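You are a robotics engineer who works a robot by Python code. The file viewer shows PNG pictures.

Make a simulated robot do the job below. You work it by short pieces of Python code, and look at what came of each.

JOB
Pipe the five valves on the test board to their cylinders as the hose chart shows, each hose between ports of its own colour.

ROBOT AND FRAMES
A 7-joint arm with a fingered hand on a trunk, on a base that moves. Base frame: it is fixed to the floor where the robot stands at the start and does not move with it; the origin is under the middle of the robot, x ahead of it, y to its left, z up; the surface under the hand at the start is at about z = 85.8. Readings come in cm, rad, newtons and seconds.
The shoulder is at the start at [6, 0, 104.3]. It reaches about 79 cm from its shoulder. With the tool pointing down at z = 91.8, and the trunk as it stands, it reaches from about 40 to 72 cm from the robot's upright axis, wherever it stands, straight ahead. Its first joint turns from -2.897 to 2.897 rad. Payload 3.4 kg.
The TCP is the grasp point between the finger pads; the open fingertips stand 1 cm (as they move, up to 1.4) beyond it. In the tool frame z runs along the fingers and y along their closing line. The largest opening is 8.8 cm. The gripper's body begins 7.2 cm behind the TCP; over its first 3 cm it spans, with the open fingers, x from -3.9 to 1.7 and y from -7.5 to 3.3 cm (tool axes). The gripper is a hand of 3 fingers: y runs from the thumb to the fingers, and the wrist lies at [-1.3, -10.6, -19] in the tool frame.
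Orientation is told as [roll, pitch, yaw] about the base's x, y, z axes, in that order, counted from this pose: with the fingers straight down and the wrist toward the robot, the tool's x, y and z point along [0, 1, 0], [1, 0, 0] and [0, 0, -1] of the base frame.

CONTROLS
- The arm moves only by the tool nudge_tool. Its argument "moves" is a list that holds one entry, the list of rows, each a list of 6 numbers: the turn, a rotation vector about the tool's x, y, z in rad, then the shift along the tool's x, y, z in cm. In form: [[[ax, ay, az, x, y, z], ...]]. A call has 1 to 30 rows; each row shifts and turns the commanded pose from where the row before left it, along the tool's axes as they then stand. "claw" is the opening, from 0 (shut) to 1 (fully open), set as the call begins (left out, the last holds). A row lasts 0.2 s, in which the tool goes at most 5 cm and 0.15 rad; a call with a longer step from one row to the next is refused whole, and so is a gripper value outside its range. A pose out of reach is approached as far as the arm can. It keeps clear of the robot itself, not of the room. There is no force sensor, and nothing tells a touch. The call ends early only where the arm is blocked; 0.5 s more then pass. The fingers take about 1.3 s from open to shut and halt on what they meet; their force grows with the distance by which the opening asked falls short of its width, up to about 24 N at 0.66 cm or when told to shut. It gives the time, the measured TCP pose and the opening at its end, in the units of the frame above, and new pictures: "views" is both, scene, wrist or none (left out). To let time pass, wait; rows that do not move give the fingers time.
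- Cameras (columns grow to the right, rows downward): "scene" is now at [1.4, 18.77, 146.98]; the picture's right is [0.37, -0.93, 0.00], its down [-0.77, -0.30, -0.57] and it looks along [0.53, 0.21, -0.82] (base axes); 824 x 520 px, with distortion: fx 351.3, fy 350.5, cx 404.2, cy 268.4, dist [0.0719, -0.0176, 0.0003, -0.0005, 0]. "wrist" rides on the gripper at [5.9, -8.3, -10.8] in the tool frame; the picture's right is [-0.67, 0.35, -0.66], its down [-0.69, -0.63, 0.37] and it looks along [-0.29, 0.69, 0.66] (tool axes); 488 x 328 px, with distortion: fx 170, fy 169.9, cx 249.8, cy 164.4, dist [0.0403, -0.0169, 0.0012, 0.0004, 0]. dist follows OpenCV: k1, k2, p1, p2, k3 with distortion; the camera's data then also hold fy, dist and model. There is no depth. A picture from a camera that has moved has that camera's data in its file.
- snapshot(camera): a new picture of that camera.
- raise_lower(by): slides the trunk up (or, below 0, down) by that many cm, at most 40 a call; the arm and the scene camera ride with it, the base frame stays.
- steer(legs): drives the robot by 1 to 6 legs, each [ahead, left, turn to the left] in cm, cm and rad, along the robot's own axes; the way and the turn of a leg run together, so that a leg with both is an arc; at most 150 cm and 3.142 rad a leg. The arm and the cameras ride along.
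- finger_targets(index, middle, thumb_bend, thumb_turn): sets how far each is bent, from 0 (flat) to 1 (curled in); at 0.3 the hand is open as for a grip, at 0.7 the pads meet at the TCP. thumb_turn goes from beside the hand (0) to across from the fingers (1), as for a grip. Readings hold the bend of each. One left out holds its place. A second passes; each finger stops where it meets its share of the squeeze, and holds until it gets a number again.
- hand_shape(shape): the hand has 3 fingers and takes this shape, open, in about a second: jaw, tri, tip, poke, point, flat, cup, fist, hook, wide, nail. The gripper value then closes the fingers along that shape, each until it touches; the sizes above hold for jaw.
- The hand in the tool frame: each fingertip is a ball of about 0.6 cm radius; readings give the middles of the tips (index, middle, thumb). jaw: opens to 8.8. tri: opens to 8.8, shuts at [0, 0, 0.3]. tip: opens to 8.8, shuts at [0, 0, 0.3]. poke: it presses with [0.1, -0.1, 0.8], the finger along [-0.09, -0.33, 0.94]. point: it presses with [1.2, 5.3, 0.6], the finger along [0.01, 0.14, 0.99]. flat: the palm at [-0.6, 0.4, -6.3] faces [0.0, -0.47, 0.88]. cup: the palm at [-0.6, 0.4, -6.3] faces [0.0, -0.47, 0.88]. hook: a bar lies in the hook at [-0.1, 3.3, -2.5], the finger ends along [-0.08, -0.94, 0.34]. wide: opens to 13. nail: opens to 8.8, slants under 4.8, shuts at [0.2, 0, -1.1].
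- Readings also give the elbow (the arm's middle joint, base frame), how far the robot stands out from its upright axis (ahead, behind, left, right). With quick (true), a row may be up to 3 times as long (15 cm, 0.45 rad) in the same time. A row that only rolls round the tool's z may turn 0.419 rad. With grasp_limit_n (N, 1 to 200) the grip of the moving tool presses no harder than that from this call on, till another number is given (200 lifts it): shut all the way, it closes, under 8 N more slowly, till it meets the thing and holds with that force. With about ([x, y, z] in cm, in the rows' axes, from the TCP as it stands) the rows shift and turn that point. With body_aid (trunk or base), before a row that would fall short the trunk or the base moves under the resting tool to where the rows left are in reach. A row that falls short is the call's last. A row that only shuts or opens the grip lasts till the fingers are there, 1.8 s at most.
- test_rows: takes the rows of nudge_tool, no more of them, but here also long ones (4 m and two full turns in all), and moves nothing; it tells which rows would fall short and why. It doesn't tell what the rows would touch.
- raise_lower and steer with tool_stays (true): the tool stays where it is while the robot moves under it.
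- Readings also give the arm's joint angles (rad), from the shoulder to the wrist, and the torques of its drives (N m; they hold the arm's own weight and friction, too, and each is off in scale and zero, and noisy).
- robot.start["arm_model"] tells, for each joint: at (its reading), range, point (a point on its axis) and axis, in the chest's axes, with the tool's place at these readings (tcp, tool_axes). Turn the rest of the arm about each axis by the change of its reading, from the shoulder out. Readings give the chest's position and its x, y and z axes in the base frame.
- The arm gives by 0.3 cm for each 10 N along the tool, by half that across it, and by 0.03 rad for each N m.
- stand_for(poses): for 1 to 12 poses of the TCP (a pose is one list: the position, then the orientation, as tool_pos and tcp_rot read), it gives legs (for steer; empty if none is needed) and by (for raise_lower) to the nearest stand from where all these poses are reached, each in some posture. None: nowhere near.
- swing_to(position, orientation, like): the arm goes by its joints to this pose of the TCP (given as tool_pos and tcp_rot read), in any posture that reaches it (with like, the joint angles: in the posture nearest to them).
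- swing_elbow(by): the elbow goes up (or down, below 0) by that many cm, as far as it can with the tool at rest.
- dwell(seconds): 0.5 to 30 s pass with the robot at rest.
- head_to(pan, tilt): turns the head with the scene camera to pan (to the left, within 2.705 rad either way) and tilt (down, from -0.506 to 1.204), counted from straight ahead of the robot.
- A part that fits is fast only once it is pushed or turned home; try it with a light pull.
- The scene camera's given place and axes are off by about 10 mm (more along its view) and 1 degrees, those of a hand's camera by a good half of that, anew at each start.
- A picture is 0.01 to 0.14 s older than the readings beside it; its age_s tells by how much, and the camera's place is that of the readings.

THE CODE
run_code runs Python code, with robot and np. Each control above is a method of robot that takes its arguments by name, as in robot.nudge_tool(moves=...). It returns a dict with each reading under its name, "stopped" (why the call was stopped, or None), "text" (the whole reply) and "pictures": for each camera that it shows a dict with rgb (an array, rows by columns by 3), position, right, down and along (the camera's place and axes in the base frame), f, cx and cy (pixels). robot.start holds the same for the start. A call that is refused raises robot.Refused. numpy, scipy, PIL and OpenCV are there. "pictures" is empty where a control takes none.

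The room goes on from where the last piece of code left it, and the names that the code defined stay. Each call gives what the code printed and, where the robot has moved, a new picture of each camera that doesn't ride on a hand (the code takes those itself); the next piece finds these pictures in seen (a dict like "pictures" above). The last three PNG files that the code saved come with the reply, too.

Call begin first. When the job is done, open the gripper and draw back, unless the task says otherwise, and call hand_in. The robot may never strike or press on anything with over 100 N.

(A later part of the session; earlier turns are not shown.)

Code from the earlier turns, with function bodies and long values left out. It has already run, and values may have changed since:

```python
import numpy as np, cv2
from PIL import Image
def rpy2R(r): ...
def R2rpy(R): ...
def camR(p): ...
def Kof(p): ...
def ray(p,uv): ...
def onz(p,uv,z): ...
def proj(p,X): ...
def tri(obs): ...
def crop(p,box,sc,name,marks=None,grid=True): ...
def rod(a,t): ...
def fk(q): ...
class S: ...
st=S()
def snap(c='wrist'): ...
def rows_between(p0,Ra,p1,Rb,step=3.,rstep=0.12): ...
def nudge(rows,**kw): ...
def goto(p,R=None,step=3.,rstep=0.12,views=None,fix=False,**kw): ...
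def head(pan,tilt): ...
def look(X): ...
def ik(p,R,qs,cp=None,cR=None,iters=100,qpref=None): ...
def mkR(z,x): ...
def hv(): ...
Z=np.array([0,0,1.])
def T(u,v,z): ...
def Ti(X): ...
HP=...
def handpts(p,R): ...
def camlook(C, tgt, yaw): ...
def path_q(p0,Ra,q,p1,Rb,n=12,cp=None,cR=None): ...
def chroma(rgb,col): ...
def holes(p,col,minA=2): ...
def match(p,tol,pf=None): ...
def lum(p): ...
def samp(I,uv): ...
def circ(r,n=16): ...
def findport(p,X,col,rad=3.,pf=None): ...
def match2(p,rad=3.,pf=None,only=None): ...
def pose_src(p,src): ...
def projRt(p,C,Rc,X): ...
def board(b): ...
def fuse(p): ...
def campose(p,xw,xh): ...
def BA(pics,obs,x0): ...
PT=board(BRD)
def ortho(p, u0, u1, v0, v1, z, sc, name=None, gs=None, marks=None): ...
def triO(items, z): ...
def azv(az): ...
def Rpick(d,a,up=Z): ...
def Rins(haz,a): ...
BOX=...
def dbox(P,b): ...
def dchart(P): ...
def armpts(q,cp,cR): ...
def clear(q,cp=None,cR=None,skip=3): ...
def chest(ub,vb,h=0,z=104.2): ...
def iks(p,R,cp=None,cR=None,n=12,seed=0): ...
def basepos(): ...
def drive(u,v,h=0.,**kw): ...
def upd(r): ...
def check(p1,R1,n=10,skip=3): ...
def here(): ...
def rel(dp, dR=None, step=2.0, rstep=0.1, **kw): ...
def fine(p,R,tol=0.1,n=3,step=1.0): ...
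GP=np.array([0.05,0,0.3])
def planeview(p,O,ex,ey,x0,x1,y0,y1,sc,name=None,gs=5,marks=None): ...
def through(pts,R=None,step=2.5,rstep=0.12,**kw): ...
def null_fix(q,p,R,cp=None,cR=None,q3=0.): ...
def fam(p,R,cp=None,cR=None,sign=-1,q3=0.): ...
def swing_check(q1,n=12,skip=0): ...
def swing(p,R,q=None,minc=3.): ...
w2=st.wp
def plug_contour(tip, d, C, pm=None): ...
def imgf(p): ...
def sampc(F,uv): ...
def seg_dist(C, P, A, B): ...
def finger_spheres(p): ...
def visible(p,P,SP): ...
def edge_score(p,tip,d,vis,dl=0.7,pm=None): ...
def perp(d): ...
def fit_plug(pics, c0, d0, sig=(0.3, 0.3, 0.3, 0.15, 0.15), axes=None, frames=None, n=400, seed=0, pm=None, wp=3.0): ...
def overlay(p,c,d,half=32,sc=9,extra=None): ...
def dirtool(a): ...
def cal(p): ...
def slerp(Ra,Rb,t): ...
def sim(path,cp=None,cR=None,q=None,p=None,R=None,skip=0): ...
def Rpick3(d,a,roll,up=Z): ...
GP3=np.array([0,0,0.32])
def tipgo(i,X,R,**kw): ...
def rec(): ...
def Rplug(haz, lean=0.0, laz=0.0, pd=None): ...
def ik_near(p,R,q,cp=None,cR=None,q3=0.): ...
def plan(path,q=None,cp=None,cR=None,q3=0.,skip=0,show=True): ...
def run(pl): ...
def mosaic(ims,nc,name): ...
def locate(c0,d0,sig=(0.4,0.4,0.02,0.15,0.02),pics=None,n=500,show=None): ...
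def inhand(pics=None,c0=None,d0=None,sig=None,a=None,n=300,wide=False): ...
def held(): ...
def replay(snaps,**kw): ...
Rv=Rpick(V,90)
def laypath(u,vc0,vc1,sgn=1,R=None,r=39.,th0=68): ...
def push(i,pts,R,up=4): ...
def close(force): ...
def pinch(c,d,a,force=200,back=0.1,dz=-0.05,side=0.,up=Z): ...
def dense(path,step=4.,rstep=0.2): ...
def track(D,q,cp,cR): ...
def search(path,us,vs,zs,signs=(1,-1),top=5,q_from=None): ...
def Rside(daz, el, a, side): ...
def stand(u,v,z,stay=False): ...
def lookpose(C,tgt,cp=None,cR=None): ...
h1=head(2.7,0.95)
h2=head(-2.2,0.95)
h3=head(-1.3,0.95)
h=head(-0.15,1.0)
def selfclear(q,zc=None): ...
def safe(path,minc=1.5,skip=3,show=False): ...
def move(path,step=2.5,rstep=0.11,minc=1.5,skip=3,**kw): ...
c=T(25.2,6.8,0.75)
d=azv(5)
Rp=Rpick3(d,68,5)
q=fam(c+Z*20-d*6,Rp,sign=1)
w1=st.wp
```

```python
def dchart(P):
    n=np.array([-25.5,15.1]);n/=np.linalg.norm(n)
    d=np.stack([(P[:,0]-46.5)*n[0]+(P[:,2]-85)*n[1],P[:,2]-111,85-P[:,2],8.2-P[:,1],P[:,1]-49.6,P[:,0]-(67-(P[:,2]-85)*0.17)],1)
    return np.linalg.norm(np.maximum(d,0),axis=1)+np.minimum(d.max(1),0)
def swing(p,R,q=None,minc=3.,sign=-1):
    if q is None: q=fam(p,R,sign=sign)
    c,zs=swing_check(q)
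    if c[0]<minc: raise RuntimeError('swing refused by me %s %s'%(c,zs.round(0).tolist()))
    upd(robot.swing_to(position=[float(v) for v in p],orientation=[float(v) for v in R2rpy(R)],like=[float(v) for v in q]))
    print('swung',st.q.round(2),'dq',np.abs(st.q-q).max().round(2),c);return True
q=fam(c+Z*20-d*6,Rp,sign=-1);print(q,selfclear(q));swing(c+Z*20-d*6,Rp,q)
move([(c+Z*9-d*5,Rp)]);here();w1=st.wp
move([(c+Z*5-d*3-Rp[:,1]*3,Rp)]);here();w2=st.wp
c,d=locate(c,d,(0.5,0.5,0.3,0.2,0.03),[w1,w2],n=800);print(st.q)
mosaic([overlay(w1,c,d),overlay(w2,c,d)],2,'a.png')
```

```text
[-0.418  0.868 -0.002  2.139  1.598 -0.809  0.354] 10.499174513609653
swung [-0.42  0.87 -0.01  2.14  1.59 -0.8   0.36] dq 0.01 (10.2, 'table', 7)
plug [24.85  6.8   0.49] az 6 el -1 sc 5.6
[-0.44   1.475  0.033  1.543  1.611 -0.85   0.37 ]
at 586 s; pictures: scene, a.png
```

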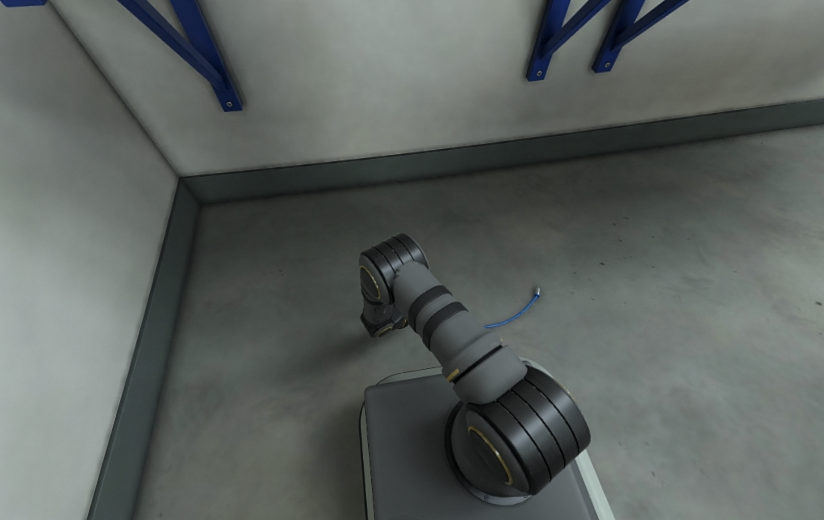

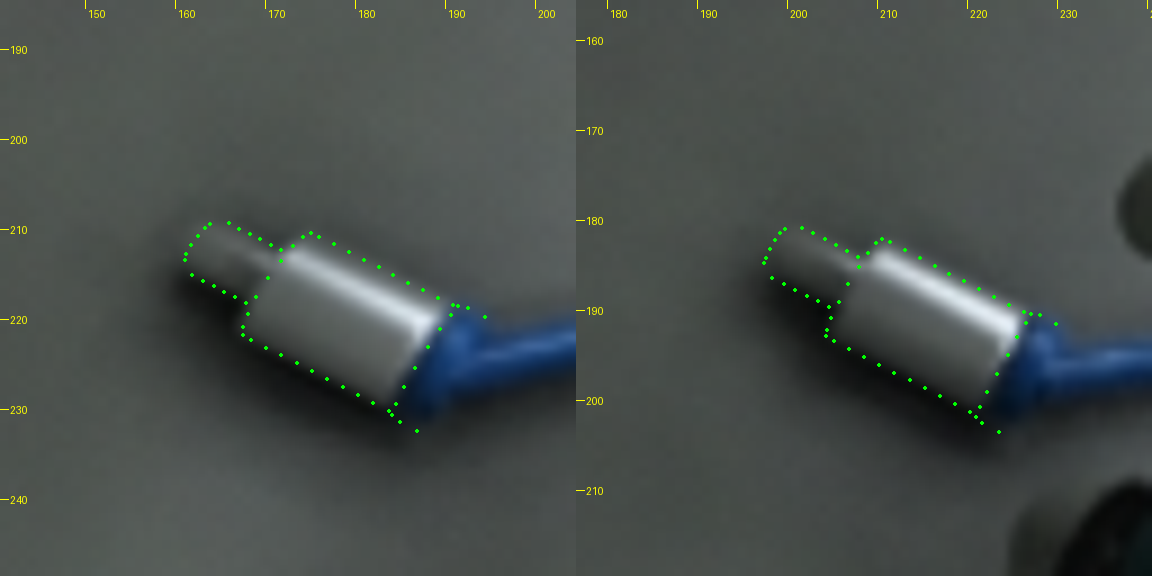

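```python
def pinch3(c,d,a,force=200,back=0.1,roll=None,dz=0.):
    roll=np.degrees(np.arctan(0.71*np.cos(np.radians(a))/2.8)) if roll is None else roll
    Rp=Rpick3(d,a,roll);X=c-d*back+Z*(dz+0.3*np.cos(np.radians(a)))
    goto(X+Z*2.5-Rp@GP3,Rp);fine(X+Z*1.3-Rp@GP3,Rp,tol=0.12,n=2);e=fine(X-Rp@GP3,Rp,n=2);print('pinch3 err',e,st.q.round(2),'tips z',(st.fp+np.array(st.r['fingertips'])@st.fR.T)[:,2])
    if e[2]<-0.25 or np.linalg.norm(e)>0.35: print('BLOCKED, not closing');return None
    print('gap',round(close(force),2));st.pd=dirtool(a);return Rp
c[2]=0.7;c,d=locate(c,d,(0.3,0.3,0.02,0.1,0.02),[w1,w2])
Rp=pinch3(c,d*[1,1,0],68,dz=-0.1);snaps=[];rec()
if Rp is not None:
    for dz in [1.5,4,8]:
        if held(): rel(Z*dz,step=1.5);upd(robot.dwell(seconds=1));rec()
replay(snaps);mosaic([crop(w,(120,110,400,328),2.2,None) for w,r in snaps[1:]],3,'b.png')
```

```text
plug [24.81  6.9   0.69] az 5 el -2 sc 5.5
pinch3 err [-0.064  0.02  -0.15 ] [-0.36  1.66  0.01  1.28  1.61 -0.81  0.26] tips z [1.35  0.86  0.778]
gap 1.76
t592 c [-0.15 -0.67  0.5 ] a=63.3 dy=0.05 tip [ 1.9  -0.54  1.54] sc 6.1 | [0.86 0.26 0.33] [-0.75  0.49  0.33] [-0.02 -1.5   0.31]
t594 c [-0.2  -0.15  0.34] a=44.8 dy=-0.02 tip [ 1.42 -0.2   1.97] sc 3.6 | [ 0.66 -0.15  0.17] [-0.69 -0.17  0.24] [ 0.04  0.01 -0.07]
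at 594 s; pictures: scene, a.png, b.png
```

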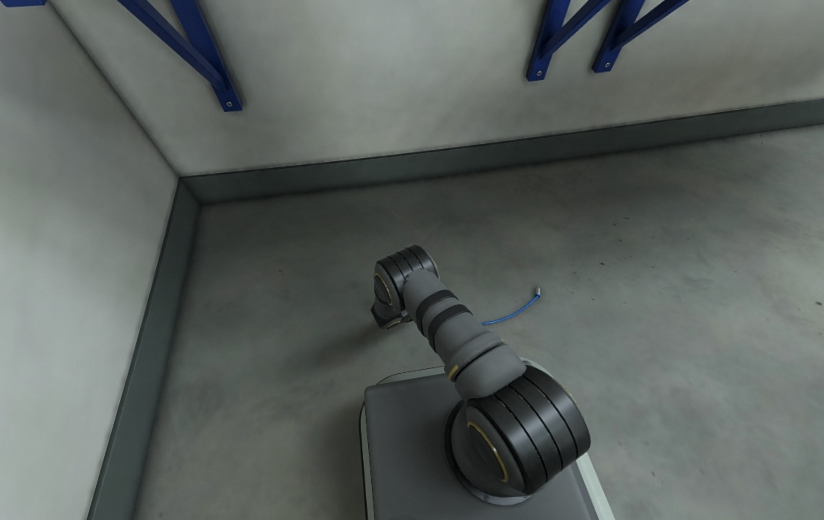

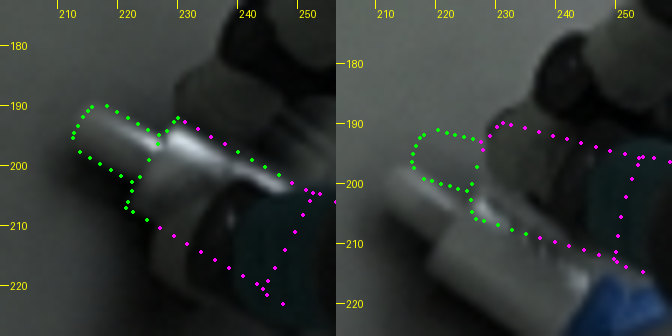

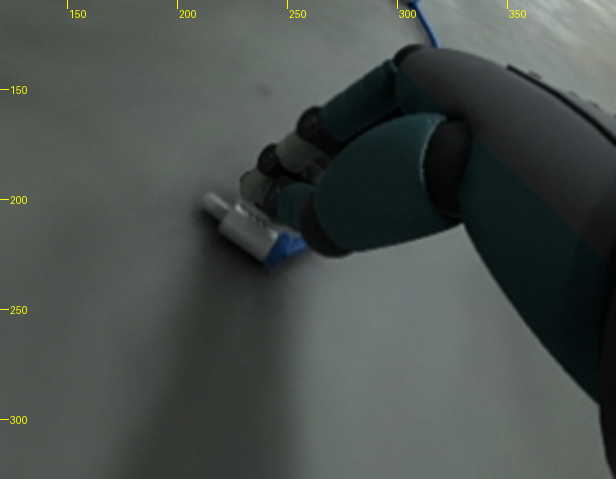

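```python
upd(robot.hand_shape(shape='tip'));nudge([[0]*6],claw=0.22,grasp_limit_n=200)
Rp=Rpick(azv(45),90)
move([(T(19,0,8),Rp)]);here();print(st.q)
ortho(st.wp,14,30,-4,12,0.5,50,'a.png')
```

```text
[-0.295  1.269 -0.22   1.948  0.71  -0.531  0.349]
at 600 s; pictures: scene, a.png
```

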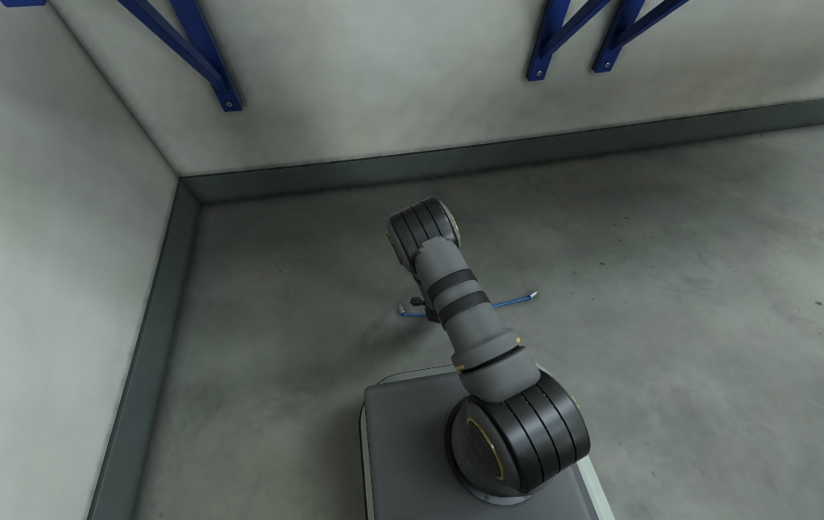

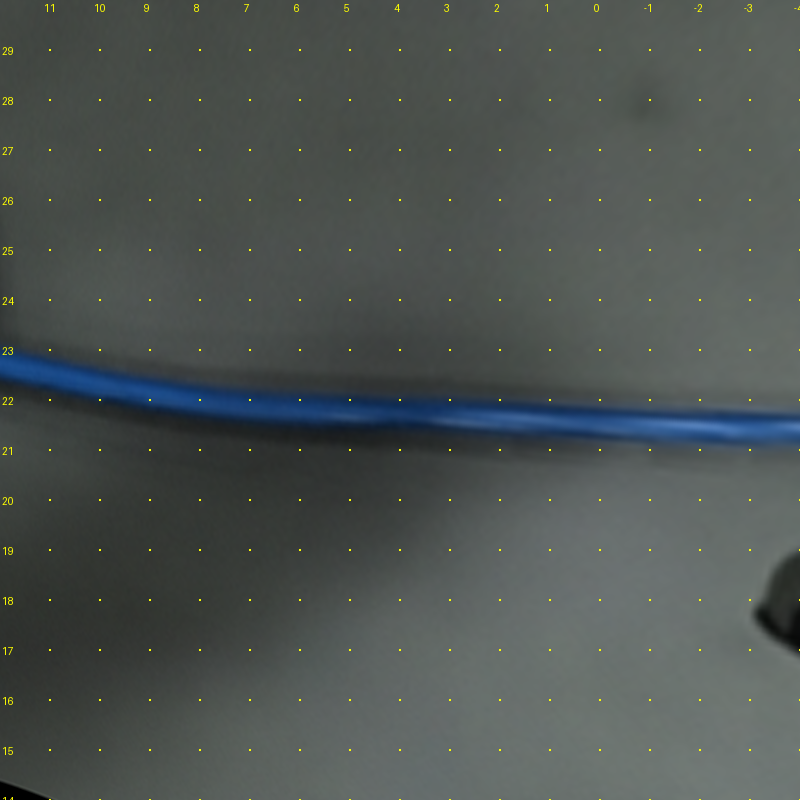

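```python
print(BOX)
here()
s=cal(snap('scene'))
mosaic([Image.fromarray(s['rgb']),Image.fromarray(st.wp['rgb']).resize((976,656))],2,'a.png')
```

```text
{'table': ([25.8, -140, 80], [80, 61.5, 85]), 'board': ([28, -42, 85], [66, 0.3, 85.8]), 'valves': ([48.8, -33, 85], [64, -9.5, 92.2]), 'cyl': ([31, -38.8, 85], [46, -4, 90.4]), 'wall': ([81, -200, 0], [200, 200, 300]), 'lwall': ([-200, 75, 0], [200, 200, 300]), 'rack': ([60, -100, 85], [79, -50, 115]), 'rstuff': ([26, -130, 85], [60, -47, 87]), 'floor': ([-300, -300, -50], [300, 300, 0]), 'bracket': ([50, -60, 40], [82, 62, 80])}
at 600 s; pictures: a.png
```

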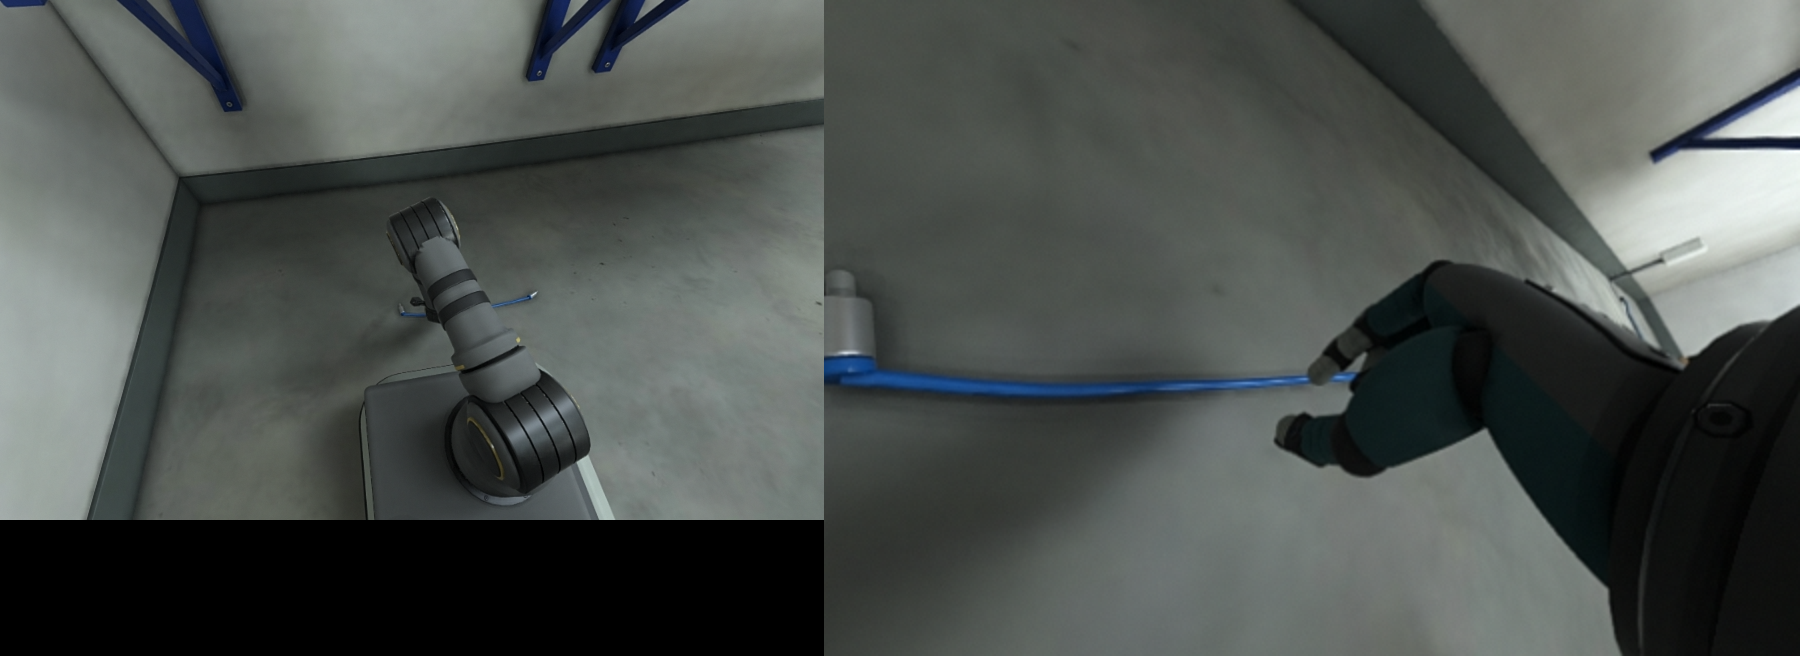

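```python
a=ortho(st.wp,14,32,-6,20,0.4,36)
b=ortho(s,10,36,-32,22,0.4,16)
mosaic([a,b],2,'a.png')
print(Ti(st.p),Ti(st.wp['position']))
print(st.r['text'])
```

```text
[18.939 -0.161  7.9  ] [17.121  9.475 19.043]
time_s: 599.6
tool_pos: [18.53, 3.92, 7.9]
tcp_rot: [0.005, -0.002, -0.571]
width: 1.87
shape: tip
bend: [0.61, 0.93, 0.63, 1.0]
fingertips: [[-0.01, 1.59, 0.32], [-0.8, -0.29, -3.98], [-0.03, -1.71, 0.33]]
joint angles: [-0.295, 1.269, -0.22, 1.948, 0.71, -0.531, 0.349]
joint torques: [-0.58, -12.16, -1.57, -1.08, -0.02, -0.5, -0.07]
elbow: [4.95, 13.91, 57.55]
joints allow a turn about the tool's z of: [0.175, -6.283]
trunk travel left (down, up): [-0.4, 58.6]
robot x, y, heading: [-24.14, 0.64, 0.211]
stands out: [45.7, 27.3, 28.0, 26.9]
chest position: [-24.02, 0.75, 52.98]
chest axes: [[0.9778, 0.2095, 0.0001], [-0.2095, 0.9778, -0.0006], [-0.0002, 0.0006, 1.0]]
head pan, tilt: [-0.15, 1.0]
at 600 s; pictures: a.png
```

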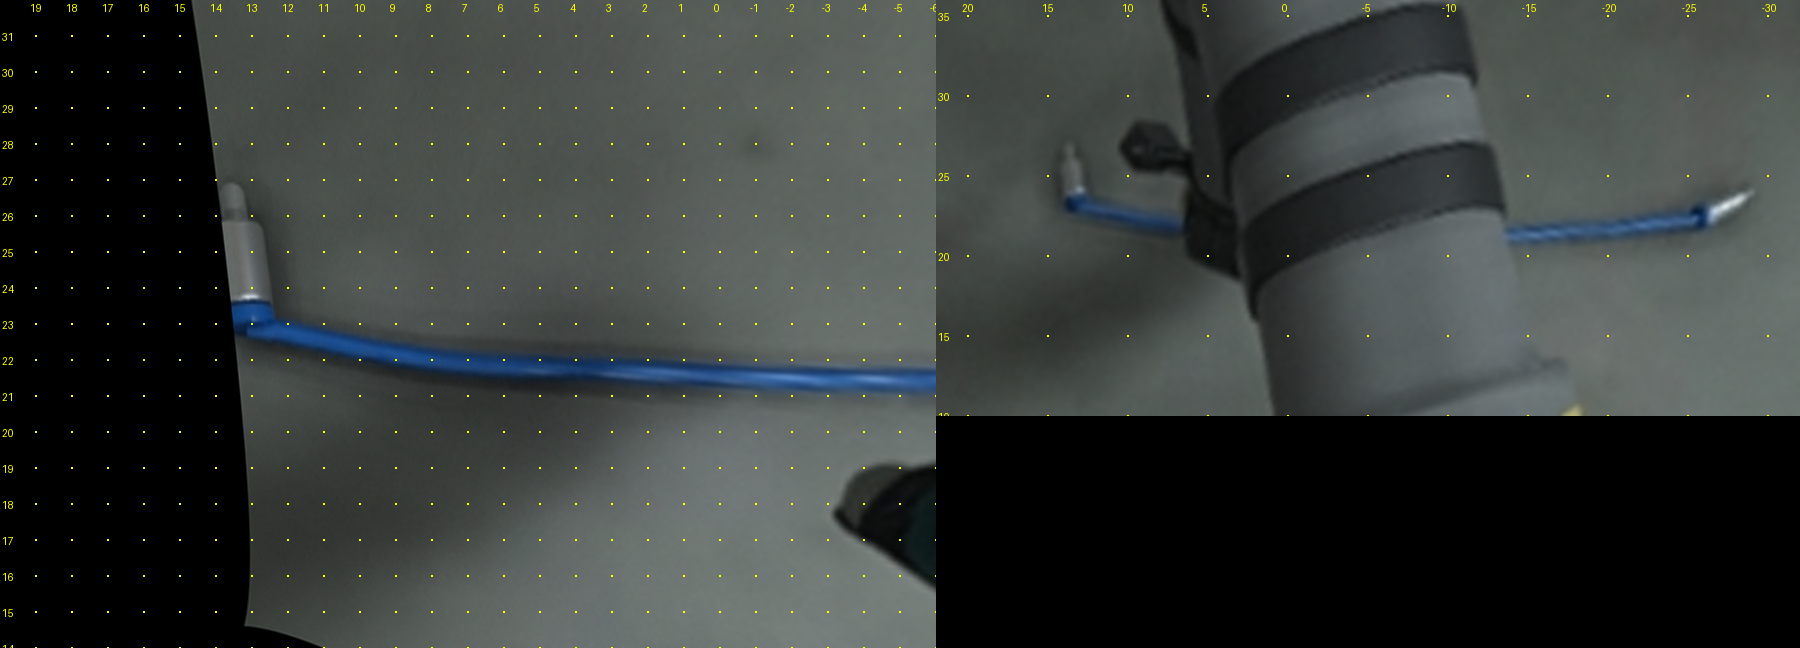

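```python
d=azv(75);Rp=Rpick(d,90)
c=T(22.5,11.0,0.62)
move([(c+Z*5-Rp@GP,Rp)],minc=0.5)
here()
mosaic([ortho(st.wp,17,29,5,17,0.4,50,marks=[c]),crop(st.wp,(100,60,340,260),3,None)],2,'a.png')
print(st.q)
```

```text
[-0.414  1.337 -0.159  1.806  0.442 -0.565  0.223]
at 601 s; pictures: scene, a.png
```

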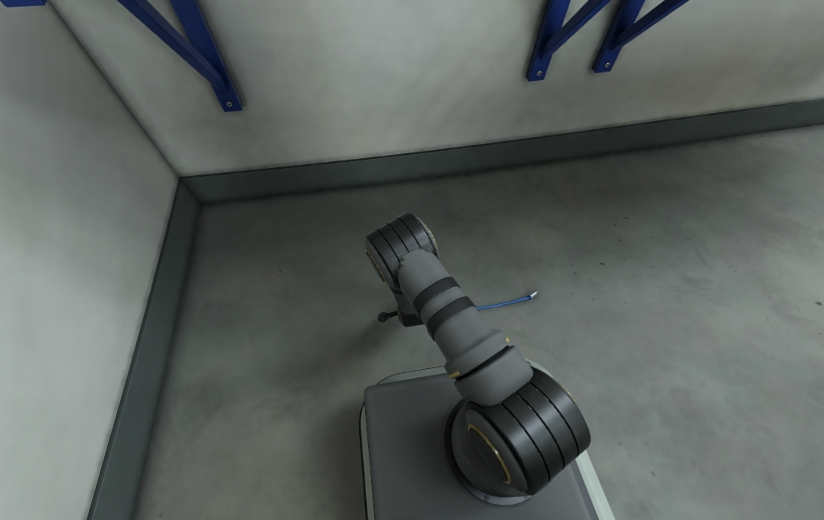

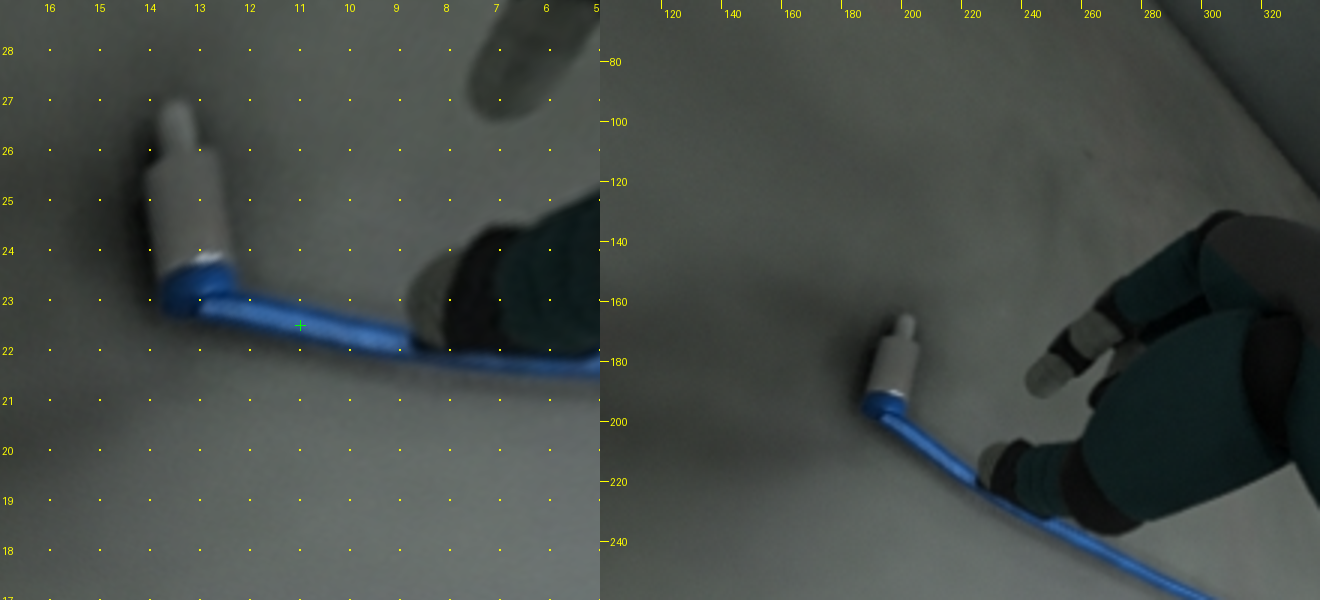

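```python
c=T(22.45,11.1,0.62)
r=pinch(c,d,90,force=12,back=0,dz=0)
ims=[]
here();ims.append(crop(st.wp,(150,120,310,260),4,None))
if r is not None:
    for dz in (2,2.5,3):
        rel(Z*dz,step=0.8);here();ims.append(crop(st.wp,(150,120,310,260),4,None));print(st.r['fingertips'])
mosaic(ims,2,'a.png')
```

```text
pinch err [-0.005 -0.002 -0.095] [-0.401  1.531 -0.145  1.616  0.469 -0.576  0.223]
gap 1.43
[[0.05, 0.66, 0.24], [-0.71, -0.18, -5.02], [0.07, -0.77, 0.1]]
[[0.05, 0.66, 0.24], [-0.71, -0.18, -5.02], [0.07, -0.77, 0.1]]
[[0.05, 0.66, 0.24], [-0.71, -0.18, -5.02], [0.07, -0.77, 0.1]]
at 612 s; pictures: scene, a.png
```

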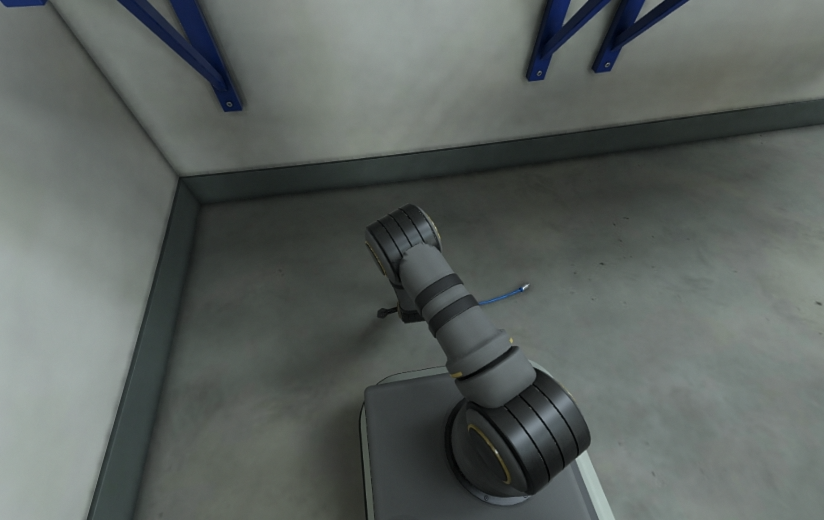

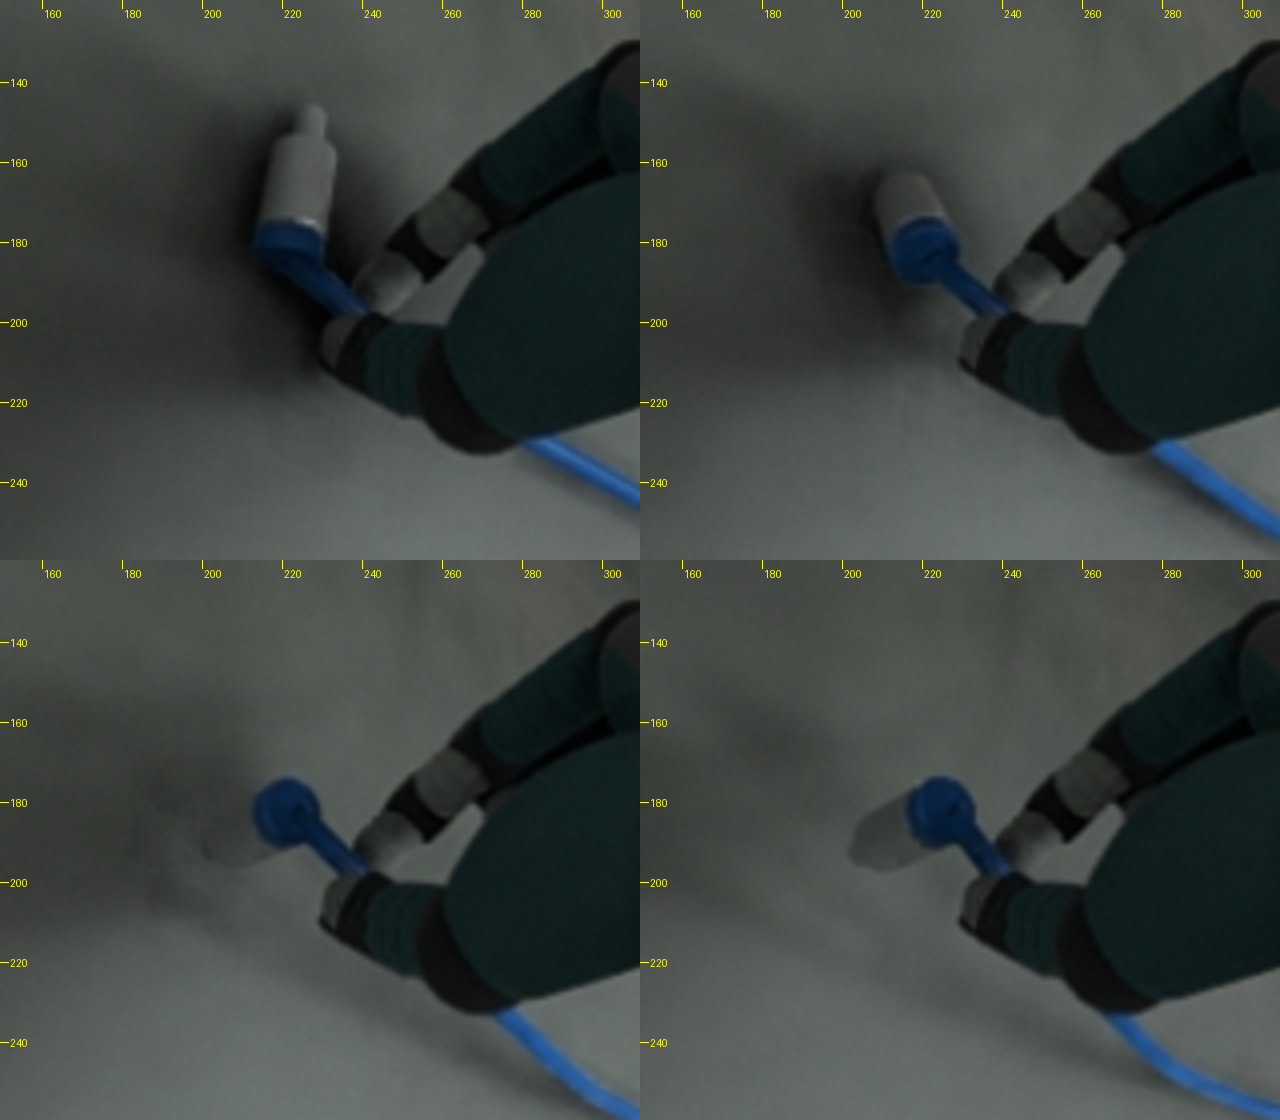

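```python
print([ (j['range']) for j in robot.start['arm_model']['joints']] if 'joints' in robot.start['arm_model'] else robot.start['arm_model'])
ims=[]
def wc(box=(150,120,310,260),sc=3,marks=None):
    here();return crop(st.wp,box,sc,None,marks)
move([(T(21,4,16),st.R)],step=1.2,minc=0.5);ims.append(wc())
drive(-32,5.8);ims.append(wc());print(Ti(st.p))
upd(robot.raise_lower(by=15.));ims.append(wc())
upd(robot.raise_lower(by=20.));ims.append(wc());print(Ti(st.p),st.r['fingertips'])
mosaic(ims,2,'a.png')
```

```text
{'at': [0.60388, 0.15516, -0.09739, 1.19328, 0.42813, 1.29399, -0.70843], 'range': [[-2.86234, 2.86234], [-1.46608, 2.05949], [-2.56563, 2.56563], [0.03491, 2.56563], [-2.86234, 2.86234], [-2.00713, 2.00713], [-3.00197, 3.00197]], 'point': [[6.04, -0.02, -15.32], [6.04, -0.02, 0.03], [7.04, -0.71, 7.75], [11.95, -4.5, 25.23], [18.84, -10.19, 30.76], [34.64, -23.41, 35.43], [38.85, -23.41, 29.83]], 'axis': [[-0.0004, 0.0002, -1.0], [0.5679, 0.8231, -0.0001], [0.1276, -0.088, 0.9879], [0.6442, 0.7647, -0.0151], [0.748, -0.6258, 0.2208], [0.5199, 0.7594, 0.391], [0.6012, -0.0001, -0.7991]], 'slides': [False, False, False, False, False, False, False], 'tcp': [45.22, -22.15, 16.44], 'tool_axes': [[0.0, 1.0, -0.0002], [1.0, 0.0, -0.0008], [-0.0008, -0.0002, -1.0]]}
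base [-31.631   5.161  -0.007]
[12.499  3.931 16.   ]
[12.454  4.003 51.07 ] [[0.1, 0.83, 0.17], [-0.71, -0.18, -5.02], [0.04, -0.78, 0.05]]
at 624 s; pictures: scene, a.png
```

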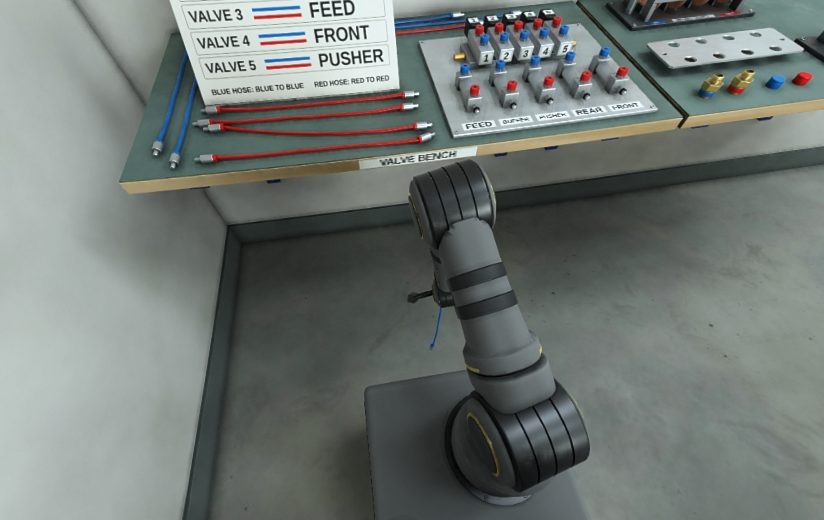

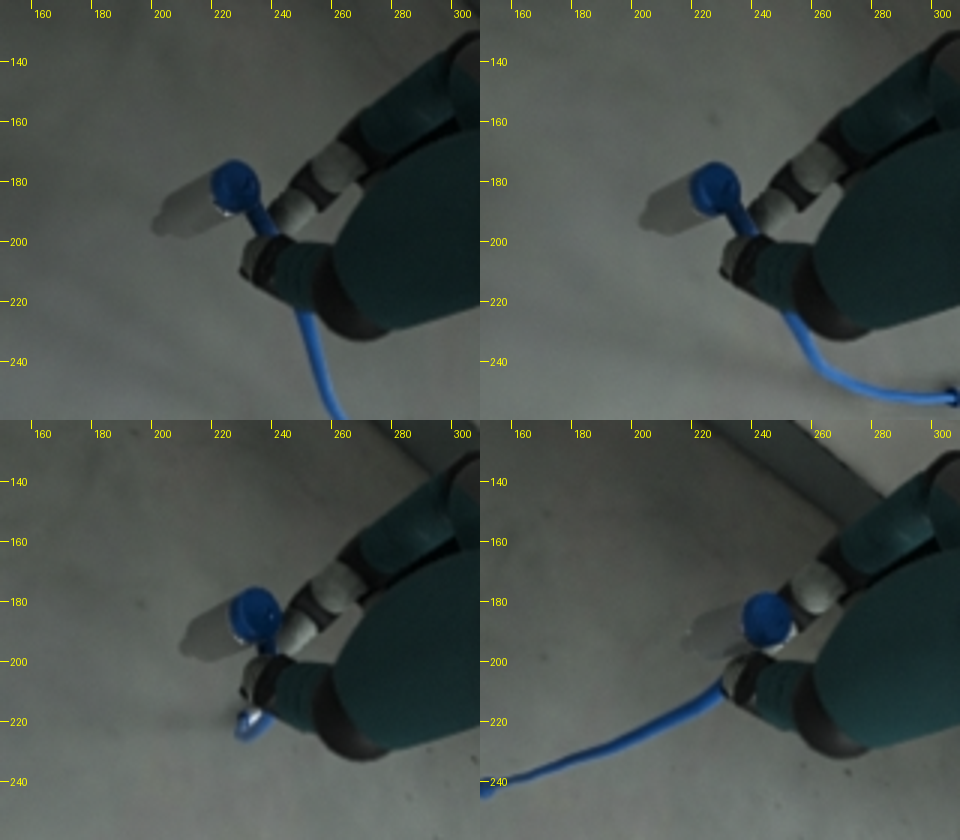

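```python
upd(robot.raise_lower(by=float(st.r['trunk travel left (down, up)'][1]-0.3)));print(Ti(st.p),st.r['fingertips'],st.q)
for u in (12.5,16,20):
    print(u);sim([(T(u,4,z),st.R) for z in (85,95,105,115,125,132)])
print(Ti(st.R[:,0]))
for k in ['v5b','v1b','c1r','c5r']:
  for az in (90,45,0,-45,-90,-135,180,135):
    o=[]
    for (bu,bv,bz) in [(0,-10,100),(5,-20,90),(-10,-10,110)]:
        cp,cR=chest(bu,bv,0,bz);R=Rpick(azv(az),90);p=PT[k]+Z*3-azv(az)*2
        for sg in (1,-1):
            q=fam(p,R,cp,cR,sg)
            if q is not None: o.append((bu,bz,q.round(1).tolist()))
    if k=='v5b': print(k,az,o)
```

```text
[12.574  4.037 74.37 ] [[0.1, 0.83, 0.17], [-0.71, -0.18, -5.02], [0.04, -0.78, 0.05]] [-0.216  0.946 -0.197  2.171  0.148 -0.572  0.258]
12.5
[12.5  4.  85. ] [-0.3   0.51 -0.3   2.35  0.16 -0.33  0.17] 0.0 (8.6, 'table', 3)
[12.5  4.  95. ] [-0.97  0.21 -1.01  2.39  0.4   0.02 -0.11] 0.01 (10.2, 'table', 1)
[ 12.5   4.  105. ] [-1.98  0.32 -2.1   2.28  0.4   0.41 -0.1 ] 0.01 (16.2, 'table', 1)
[ 12.5   4.  115. ] [-2.05  0.45 -2.29  2.05  0.42  0.77 -0.13] 0.0 (24.1, 'cyl', 1)
[ 12.5   4.  125. ] [-2.    0.42 -2.33  1.71  0.36  1.08 -0.08] 0.0 (31.9, 'cyl', 0)
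[ 12.5   4.  132. ] [-1.92  0.3  -2.25  1.39  0.26  1.29 -0.01] 0.0 (39.8, 'cyl', 0)
16
[16.  4. 85.] [-0.29  0.58 -0.3   2.21  0.16 -0.25  0.18] 0.0 (6.4, 'table', 1)
[16.  4. 95.] [-0.67  0.29 -0.72  2.24  0.22  0.05  0.08] 0.01 (7.0, 'table', 1)
[ 16.   4. 105.] [-1.74  0.09 -1.78  2.14 -0.16  0.39  0.37] 0.01 (14.0, 'table', 0)
[ 16.   4. 115.] [-2.03  0.25 -2.17  1.92  0.16  0.72  0.08] 0.01 (22.1, 'cyl', 1)
[ 16.   4. 125.] [-2.    0.22 -2.18  1.58  0.12  1.04  0.1 ] 0.0 (30.0, 'cyl', 0)
[ 16.   4. 132.] [-1.97  0.04 -2.02  1.25 -0.1   1.28  0.22] 0.01 (38.3, 'cyl', 0)
20
[20.  4. 85.] [-0.27  0.66 -0.3   2.04  0.16 -0.16  0.19] 0.0 (2.6, 'table', 1)
[20.  4. 95.] [-0.48  0.39 -0.53  2.07  0.15  0.11  0.16] 0.0 (3.7, 'table', 1)
[ 20.   4. 105.] [-0.74  0.18 -0.8   1.98 -0.05  0.41  0.29] 0.0 (11.8, 'table', 0)
[ 20.   4. 115.] [-0.81  0.04 -0.83  1.76 -0.17  0.73  0.34] 0.0 (20.0, 'cyl', 0)
[ 20.   4. 125.] [-0.79  0.07 -0.84  1.41 -0.09  1.05  0.24] 0.0 (28.3, 'cyl', 0)
[ 20.   4. 132.] [-0.66  0.22 -0.86  1.04  0.1   1.31  0.13] 0.0 (37.0, 'cyl', 0)
[0.26  0.966 0.002]
v5b 90 [(0, 100, [0.6, 0.4, -0.0, 1.6, 0.6, 0.7, -0.9]), (0, 100, [0.6, 0.4, 0.0, 1.6, -2.6, -0.7, 2.2]), (5, 90, [0.4, -0.0, -0.0, 1.8, 0.3, 0.8, -0.6]), (5, 90, [0.4, -0.0, -0.0, 1.8, -2.8, -0.8, 2.5]), (-10, 110, [0.5, 0.9, 0.1, 1.2, 0.4, 0.6, -0.8]), (-10, 110, [0.4, 0.9, -0.1, 1.2, -2.6, -0.6, 2.3])]
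v5b 45 [(0, 100, [0.4, 0.3, -0.0, 1.8, -0.4, 0.6, 0.7]), (0, 100, [0.4, 0.3, 0.0, 1.8, 2.7, -0.6, -2.4]), (5, 90, [0.2, -0.1, 0.0, 1.9, -0.5, 0.9, 0.8]), (5, 90, [0.2, -0.1, -0.0, 1.9, 2.7, -0.9, -2.3]), (-10, 110, [0.3, 0.8, 0.0, 1.3, -0.6, 0.5, 0.9]), (-10, 110, [0.4, 0.8, 0.1, 1.3, 2.5, -0.5, -2.2])]
v5b 0 [(0, 100, [0.2, 0.4, 0.0, 1.5, -0.7, 1.1, 1.6]), (0, 100, [0.2, 0.4, -0.0, 1.5, 2.4, -1.1, -1.5]), (5, 90, [0.0, 0.1, 0.0, 1.6, -0.7, 1.4, 1.7]), (5, 90, [0.0, 0.1, 0.0, 1.6, 2.5, -1.4, -1.5]), (-10, 110, [0.2, 1.0, 0.0, 0.9, -0.7, 1.2, 1.7]), (-10, 110, [0.2, 1.0, 0.0, 0.9, 2.4, -1.2, -1.5])]
v5b -45 [(0, 100, [0.2, 0.8, 0.0, 0.9, -0.5, 1.8, 2.1]), (0, 100, [0.2, 0.8, 0.0, 0.9, 2.6, -1.8, -1.0]), (5, 90, [0.0, 0.5, 0.0, 1.1, -0.5, 2.0, 2.2]), (5, 90, [0.0, 0.5, 0.0, 1.1, 2.7, -2.0, -0.9])]
v5b -90 []
v5b -135 []
v5b 180 [(5, 90, [0.4, 0.6, -0.0, 0.9, 0.6, 1.9, -1.9]), (5, 90, [0.4, 0.6, -0.0, 0.9, -2.5, -1.9, 1.2])]
v5b 135 [(0, 100, [0.6, 0.7, -0.0, 1.1, 0.7, 1.3, -1.6]), (0, 100, [0.6, 0.7, 0.0, 1.1, -2.5, -1.3, 1.6]), (5, 90, [0.5, 0.3, -0.0, 1.4, 0.6, 1.3, -1.4]), (5, 90, [0.5, 0.3, -0.0, 1.4, -2.5, -1.3, 1.7])]
at 631 s; pictures: scene
```

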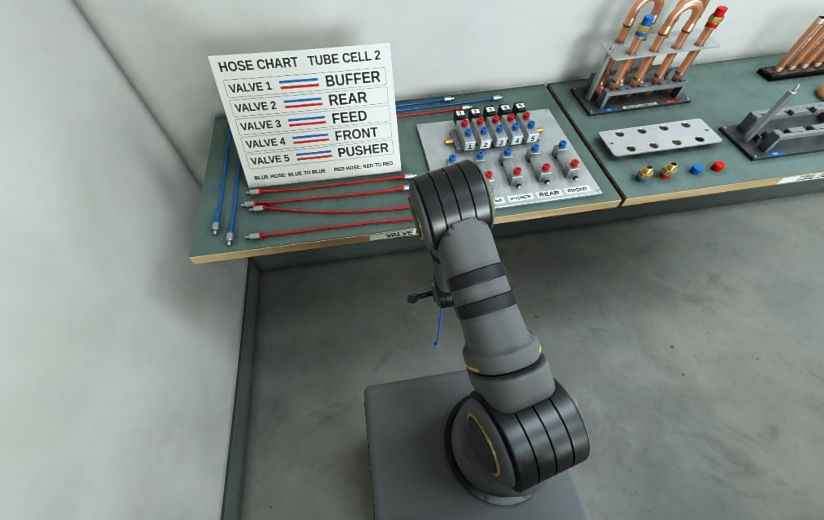

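```python
drive(-40,5.2,tool_stays=True);print(Ti(st.p),st.q,st.r['fingertips'])
R0=st.R.copy()
for z in (85,95,105,115,125,134):
    move([(T(13,4,z),R0)],step=1.6);print(Ti(st.p).round(1),st.q.round(2),st.r['fingertips'][0][1]-st.r['fingertips'][2][1])
s=cal(look(T(25,0,100)))
mosaic([Image.fromarray(s['rgb']),wc()],2,'a.png')
```

```text
base [-40.242   5.769  -0.007]
[12.463  3.949 74.48 ] [-0.204  1.03  -0.216  1.841  0.168 -0.326  0.232] [[0.1, 0.83, 0.17], [-0.71, -0.18, -5.02], [0.04, -0.78, 0.05]]
[13.   4.1 84.8] [-0.27  0.69 -0.3   1.98  0.17 -0.13  0.19] 1.6099999999999999
[13.1  4.  95. ] [-0.34  0.41 -0.4   2.01  0.11  0.13  0.13] 1.6099999999999999
[ 12.7   3.8 105.1] [-0.49  0.19 -0.56  1.92 -0.04  0.42  0.22] 1.6099999999999999
through err [-0.164  0.395 -0.08 ]
[ 12.9   4.4 114.9] [-0.51  0.09 -0.55  1.7  -0.1   0.73  0.24] 1.6099999999999999
[ 13.    4.  125.2] [-0.47  0.12 -0.55  1.35 -0.04  1.05  0.16] 1.6099999999999999
[ 13.    4.1 134. ] [-0.32  0.32 -0.55  0.78  0.13  1.43  0.08] 1.6099999999999999
at 652 s; pictures: scene, a.png
```

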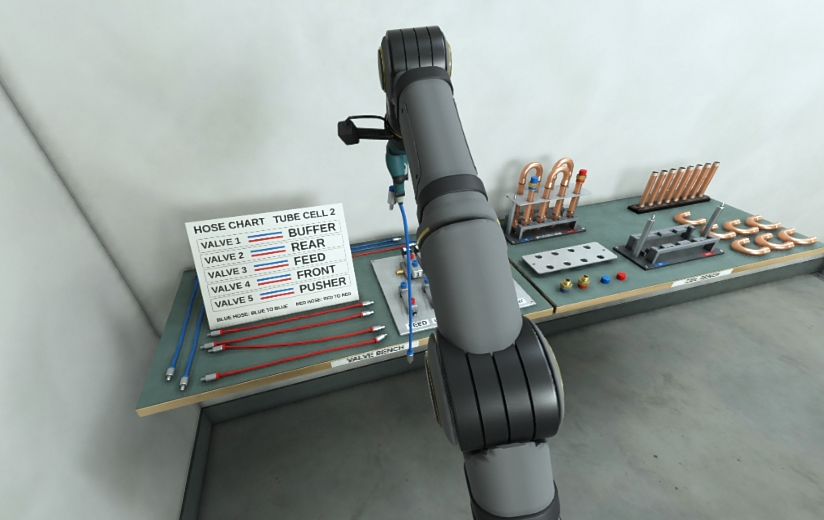

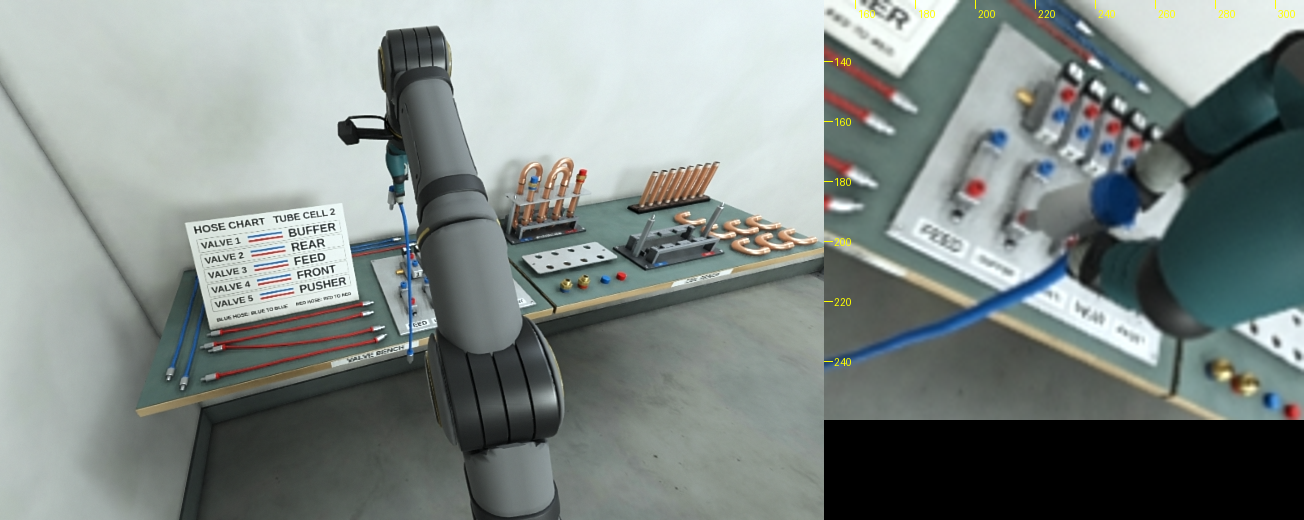

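```python
def Rv_(az): return Rpick(azv(az),90)
for ul in (62,66):
    path=[(T(ul,-39,132),Rv_(90)),(T(ul,-39,124),Rv_(100)),(T(ul-6,-39,112),Rv_(135)),(T(48,-37,99),Rv_(165)),(T(46,-37,92),Rv_(165))]
    print(ul);o=search(path,[0,3,6],[-35,-28,-20],[111],signs=(1,))
print(HP)
```

```text
62
3.78 (6, -35, 111, 1) 0.3 0.89 9.0 0.08 [ 0.13  0.43  0.    0.65  0.08  1.42 -0.12] [ 0.55  0.41  0.19  2.09  0.76  0.89 -2.24]
2.93 (6, -28, 111, 1) 0.02 0.99 9.8 0.11 [ 0.3   0.6   0.    0.37  0.18  1.55 -0.25] [ 0.75  0.5   0.23  1.95  0.62  0.99 -2.26]
66
[[  0.    0.    0.3   1. ]
 [  0.    2.5  -2.    1.3]
 [  0.   -3.   -2.5   1.3]
 [ -1.    3.   -5.    2. ]
 [ -1.    1.5  -6.5   2.3]
 [ -1.   -1.5  -8.5   2.6]
 [ -1.3  -4.  -10.3   2.8]
 [ -1.3  -6.4 -13.4   4.3]
 [ -1.3 -10.6 -19.    4.8]
 [  6.3  -9.2 -11.7   2.2]]
at 652 s; pictures: none, as the robot has not moved
```

```python
zs=np.arange(85,105,0.5)
uv=proj(s,[T(13,3.5,z) for z in zs]);i=np.argmin(np.abs(uv[:,1]-363));print('tip z',zs[i],uv[i])
move([(T(13,2,136),Rv_(90))],step=1.5,rstep=0.06);print(st.q)
drive(-25,-33);drive(3,-35)
print(Ti(st.p),st.r['fingertips'])
s=cal(look(T(50,-30,100)))
mosaic([Image.fromarray(s['rgb']),wc((0,0,488,328),2)],2,'a.png')
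```

```text
tip z 92.5 [404.55  363.302]
[ 0.016  0.51  -0.436  0.391  0.438  1.634 -0.209]
base [-25.017 -33.213  -0.004]
base [  2.746 -34.92   -0.007]
[ 56.376 -39.136 135.92 ] [[0.1, 0.83, 0.17], [-0.71, -0.18, -5.02], [0.04, -0.78, 0.05]]
at 661 s; pictures: scene, a.png
```

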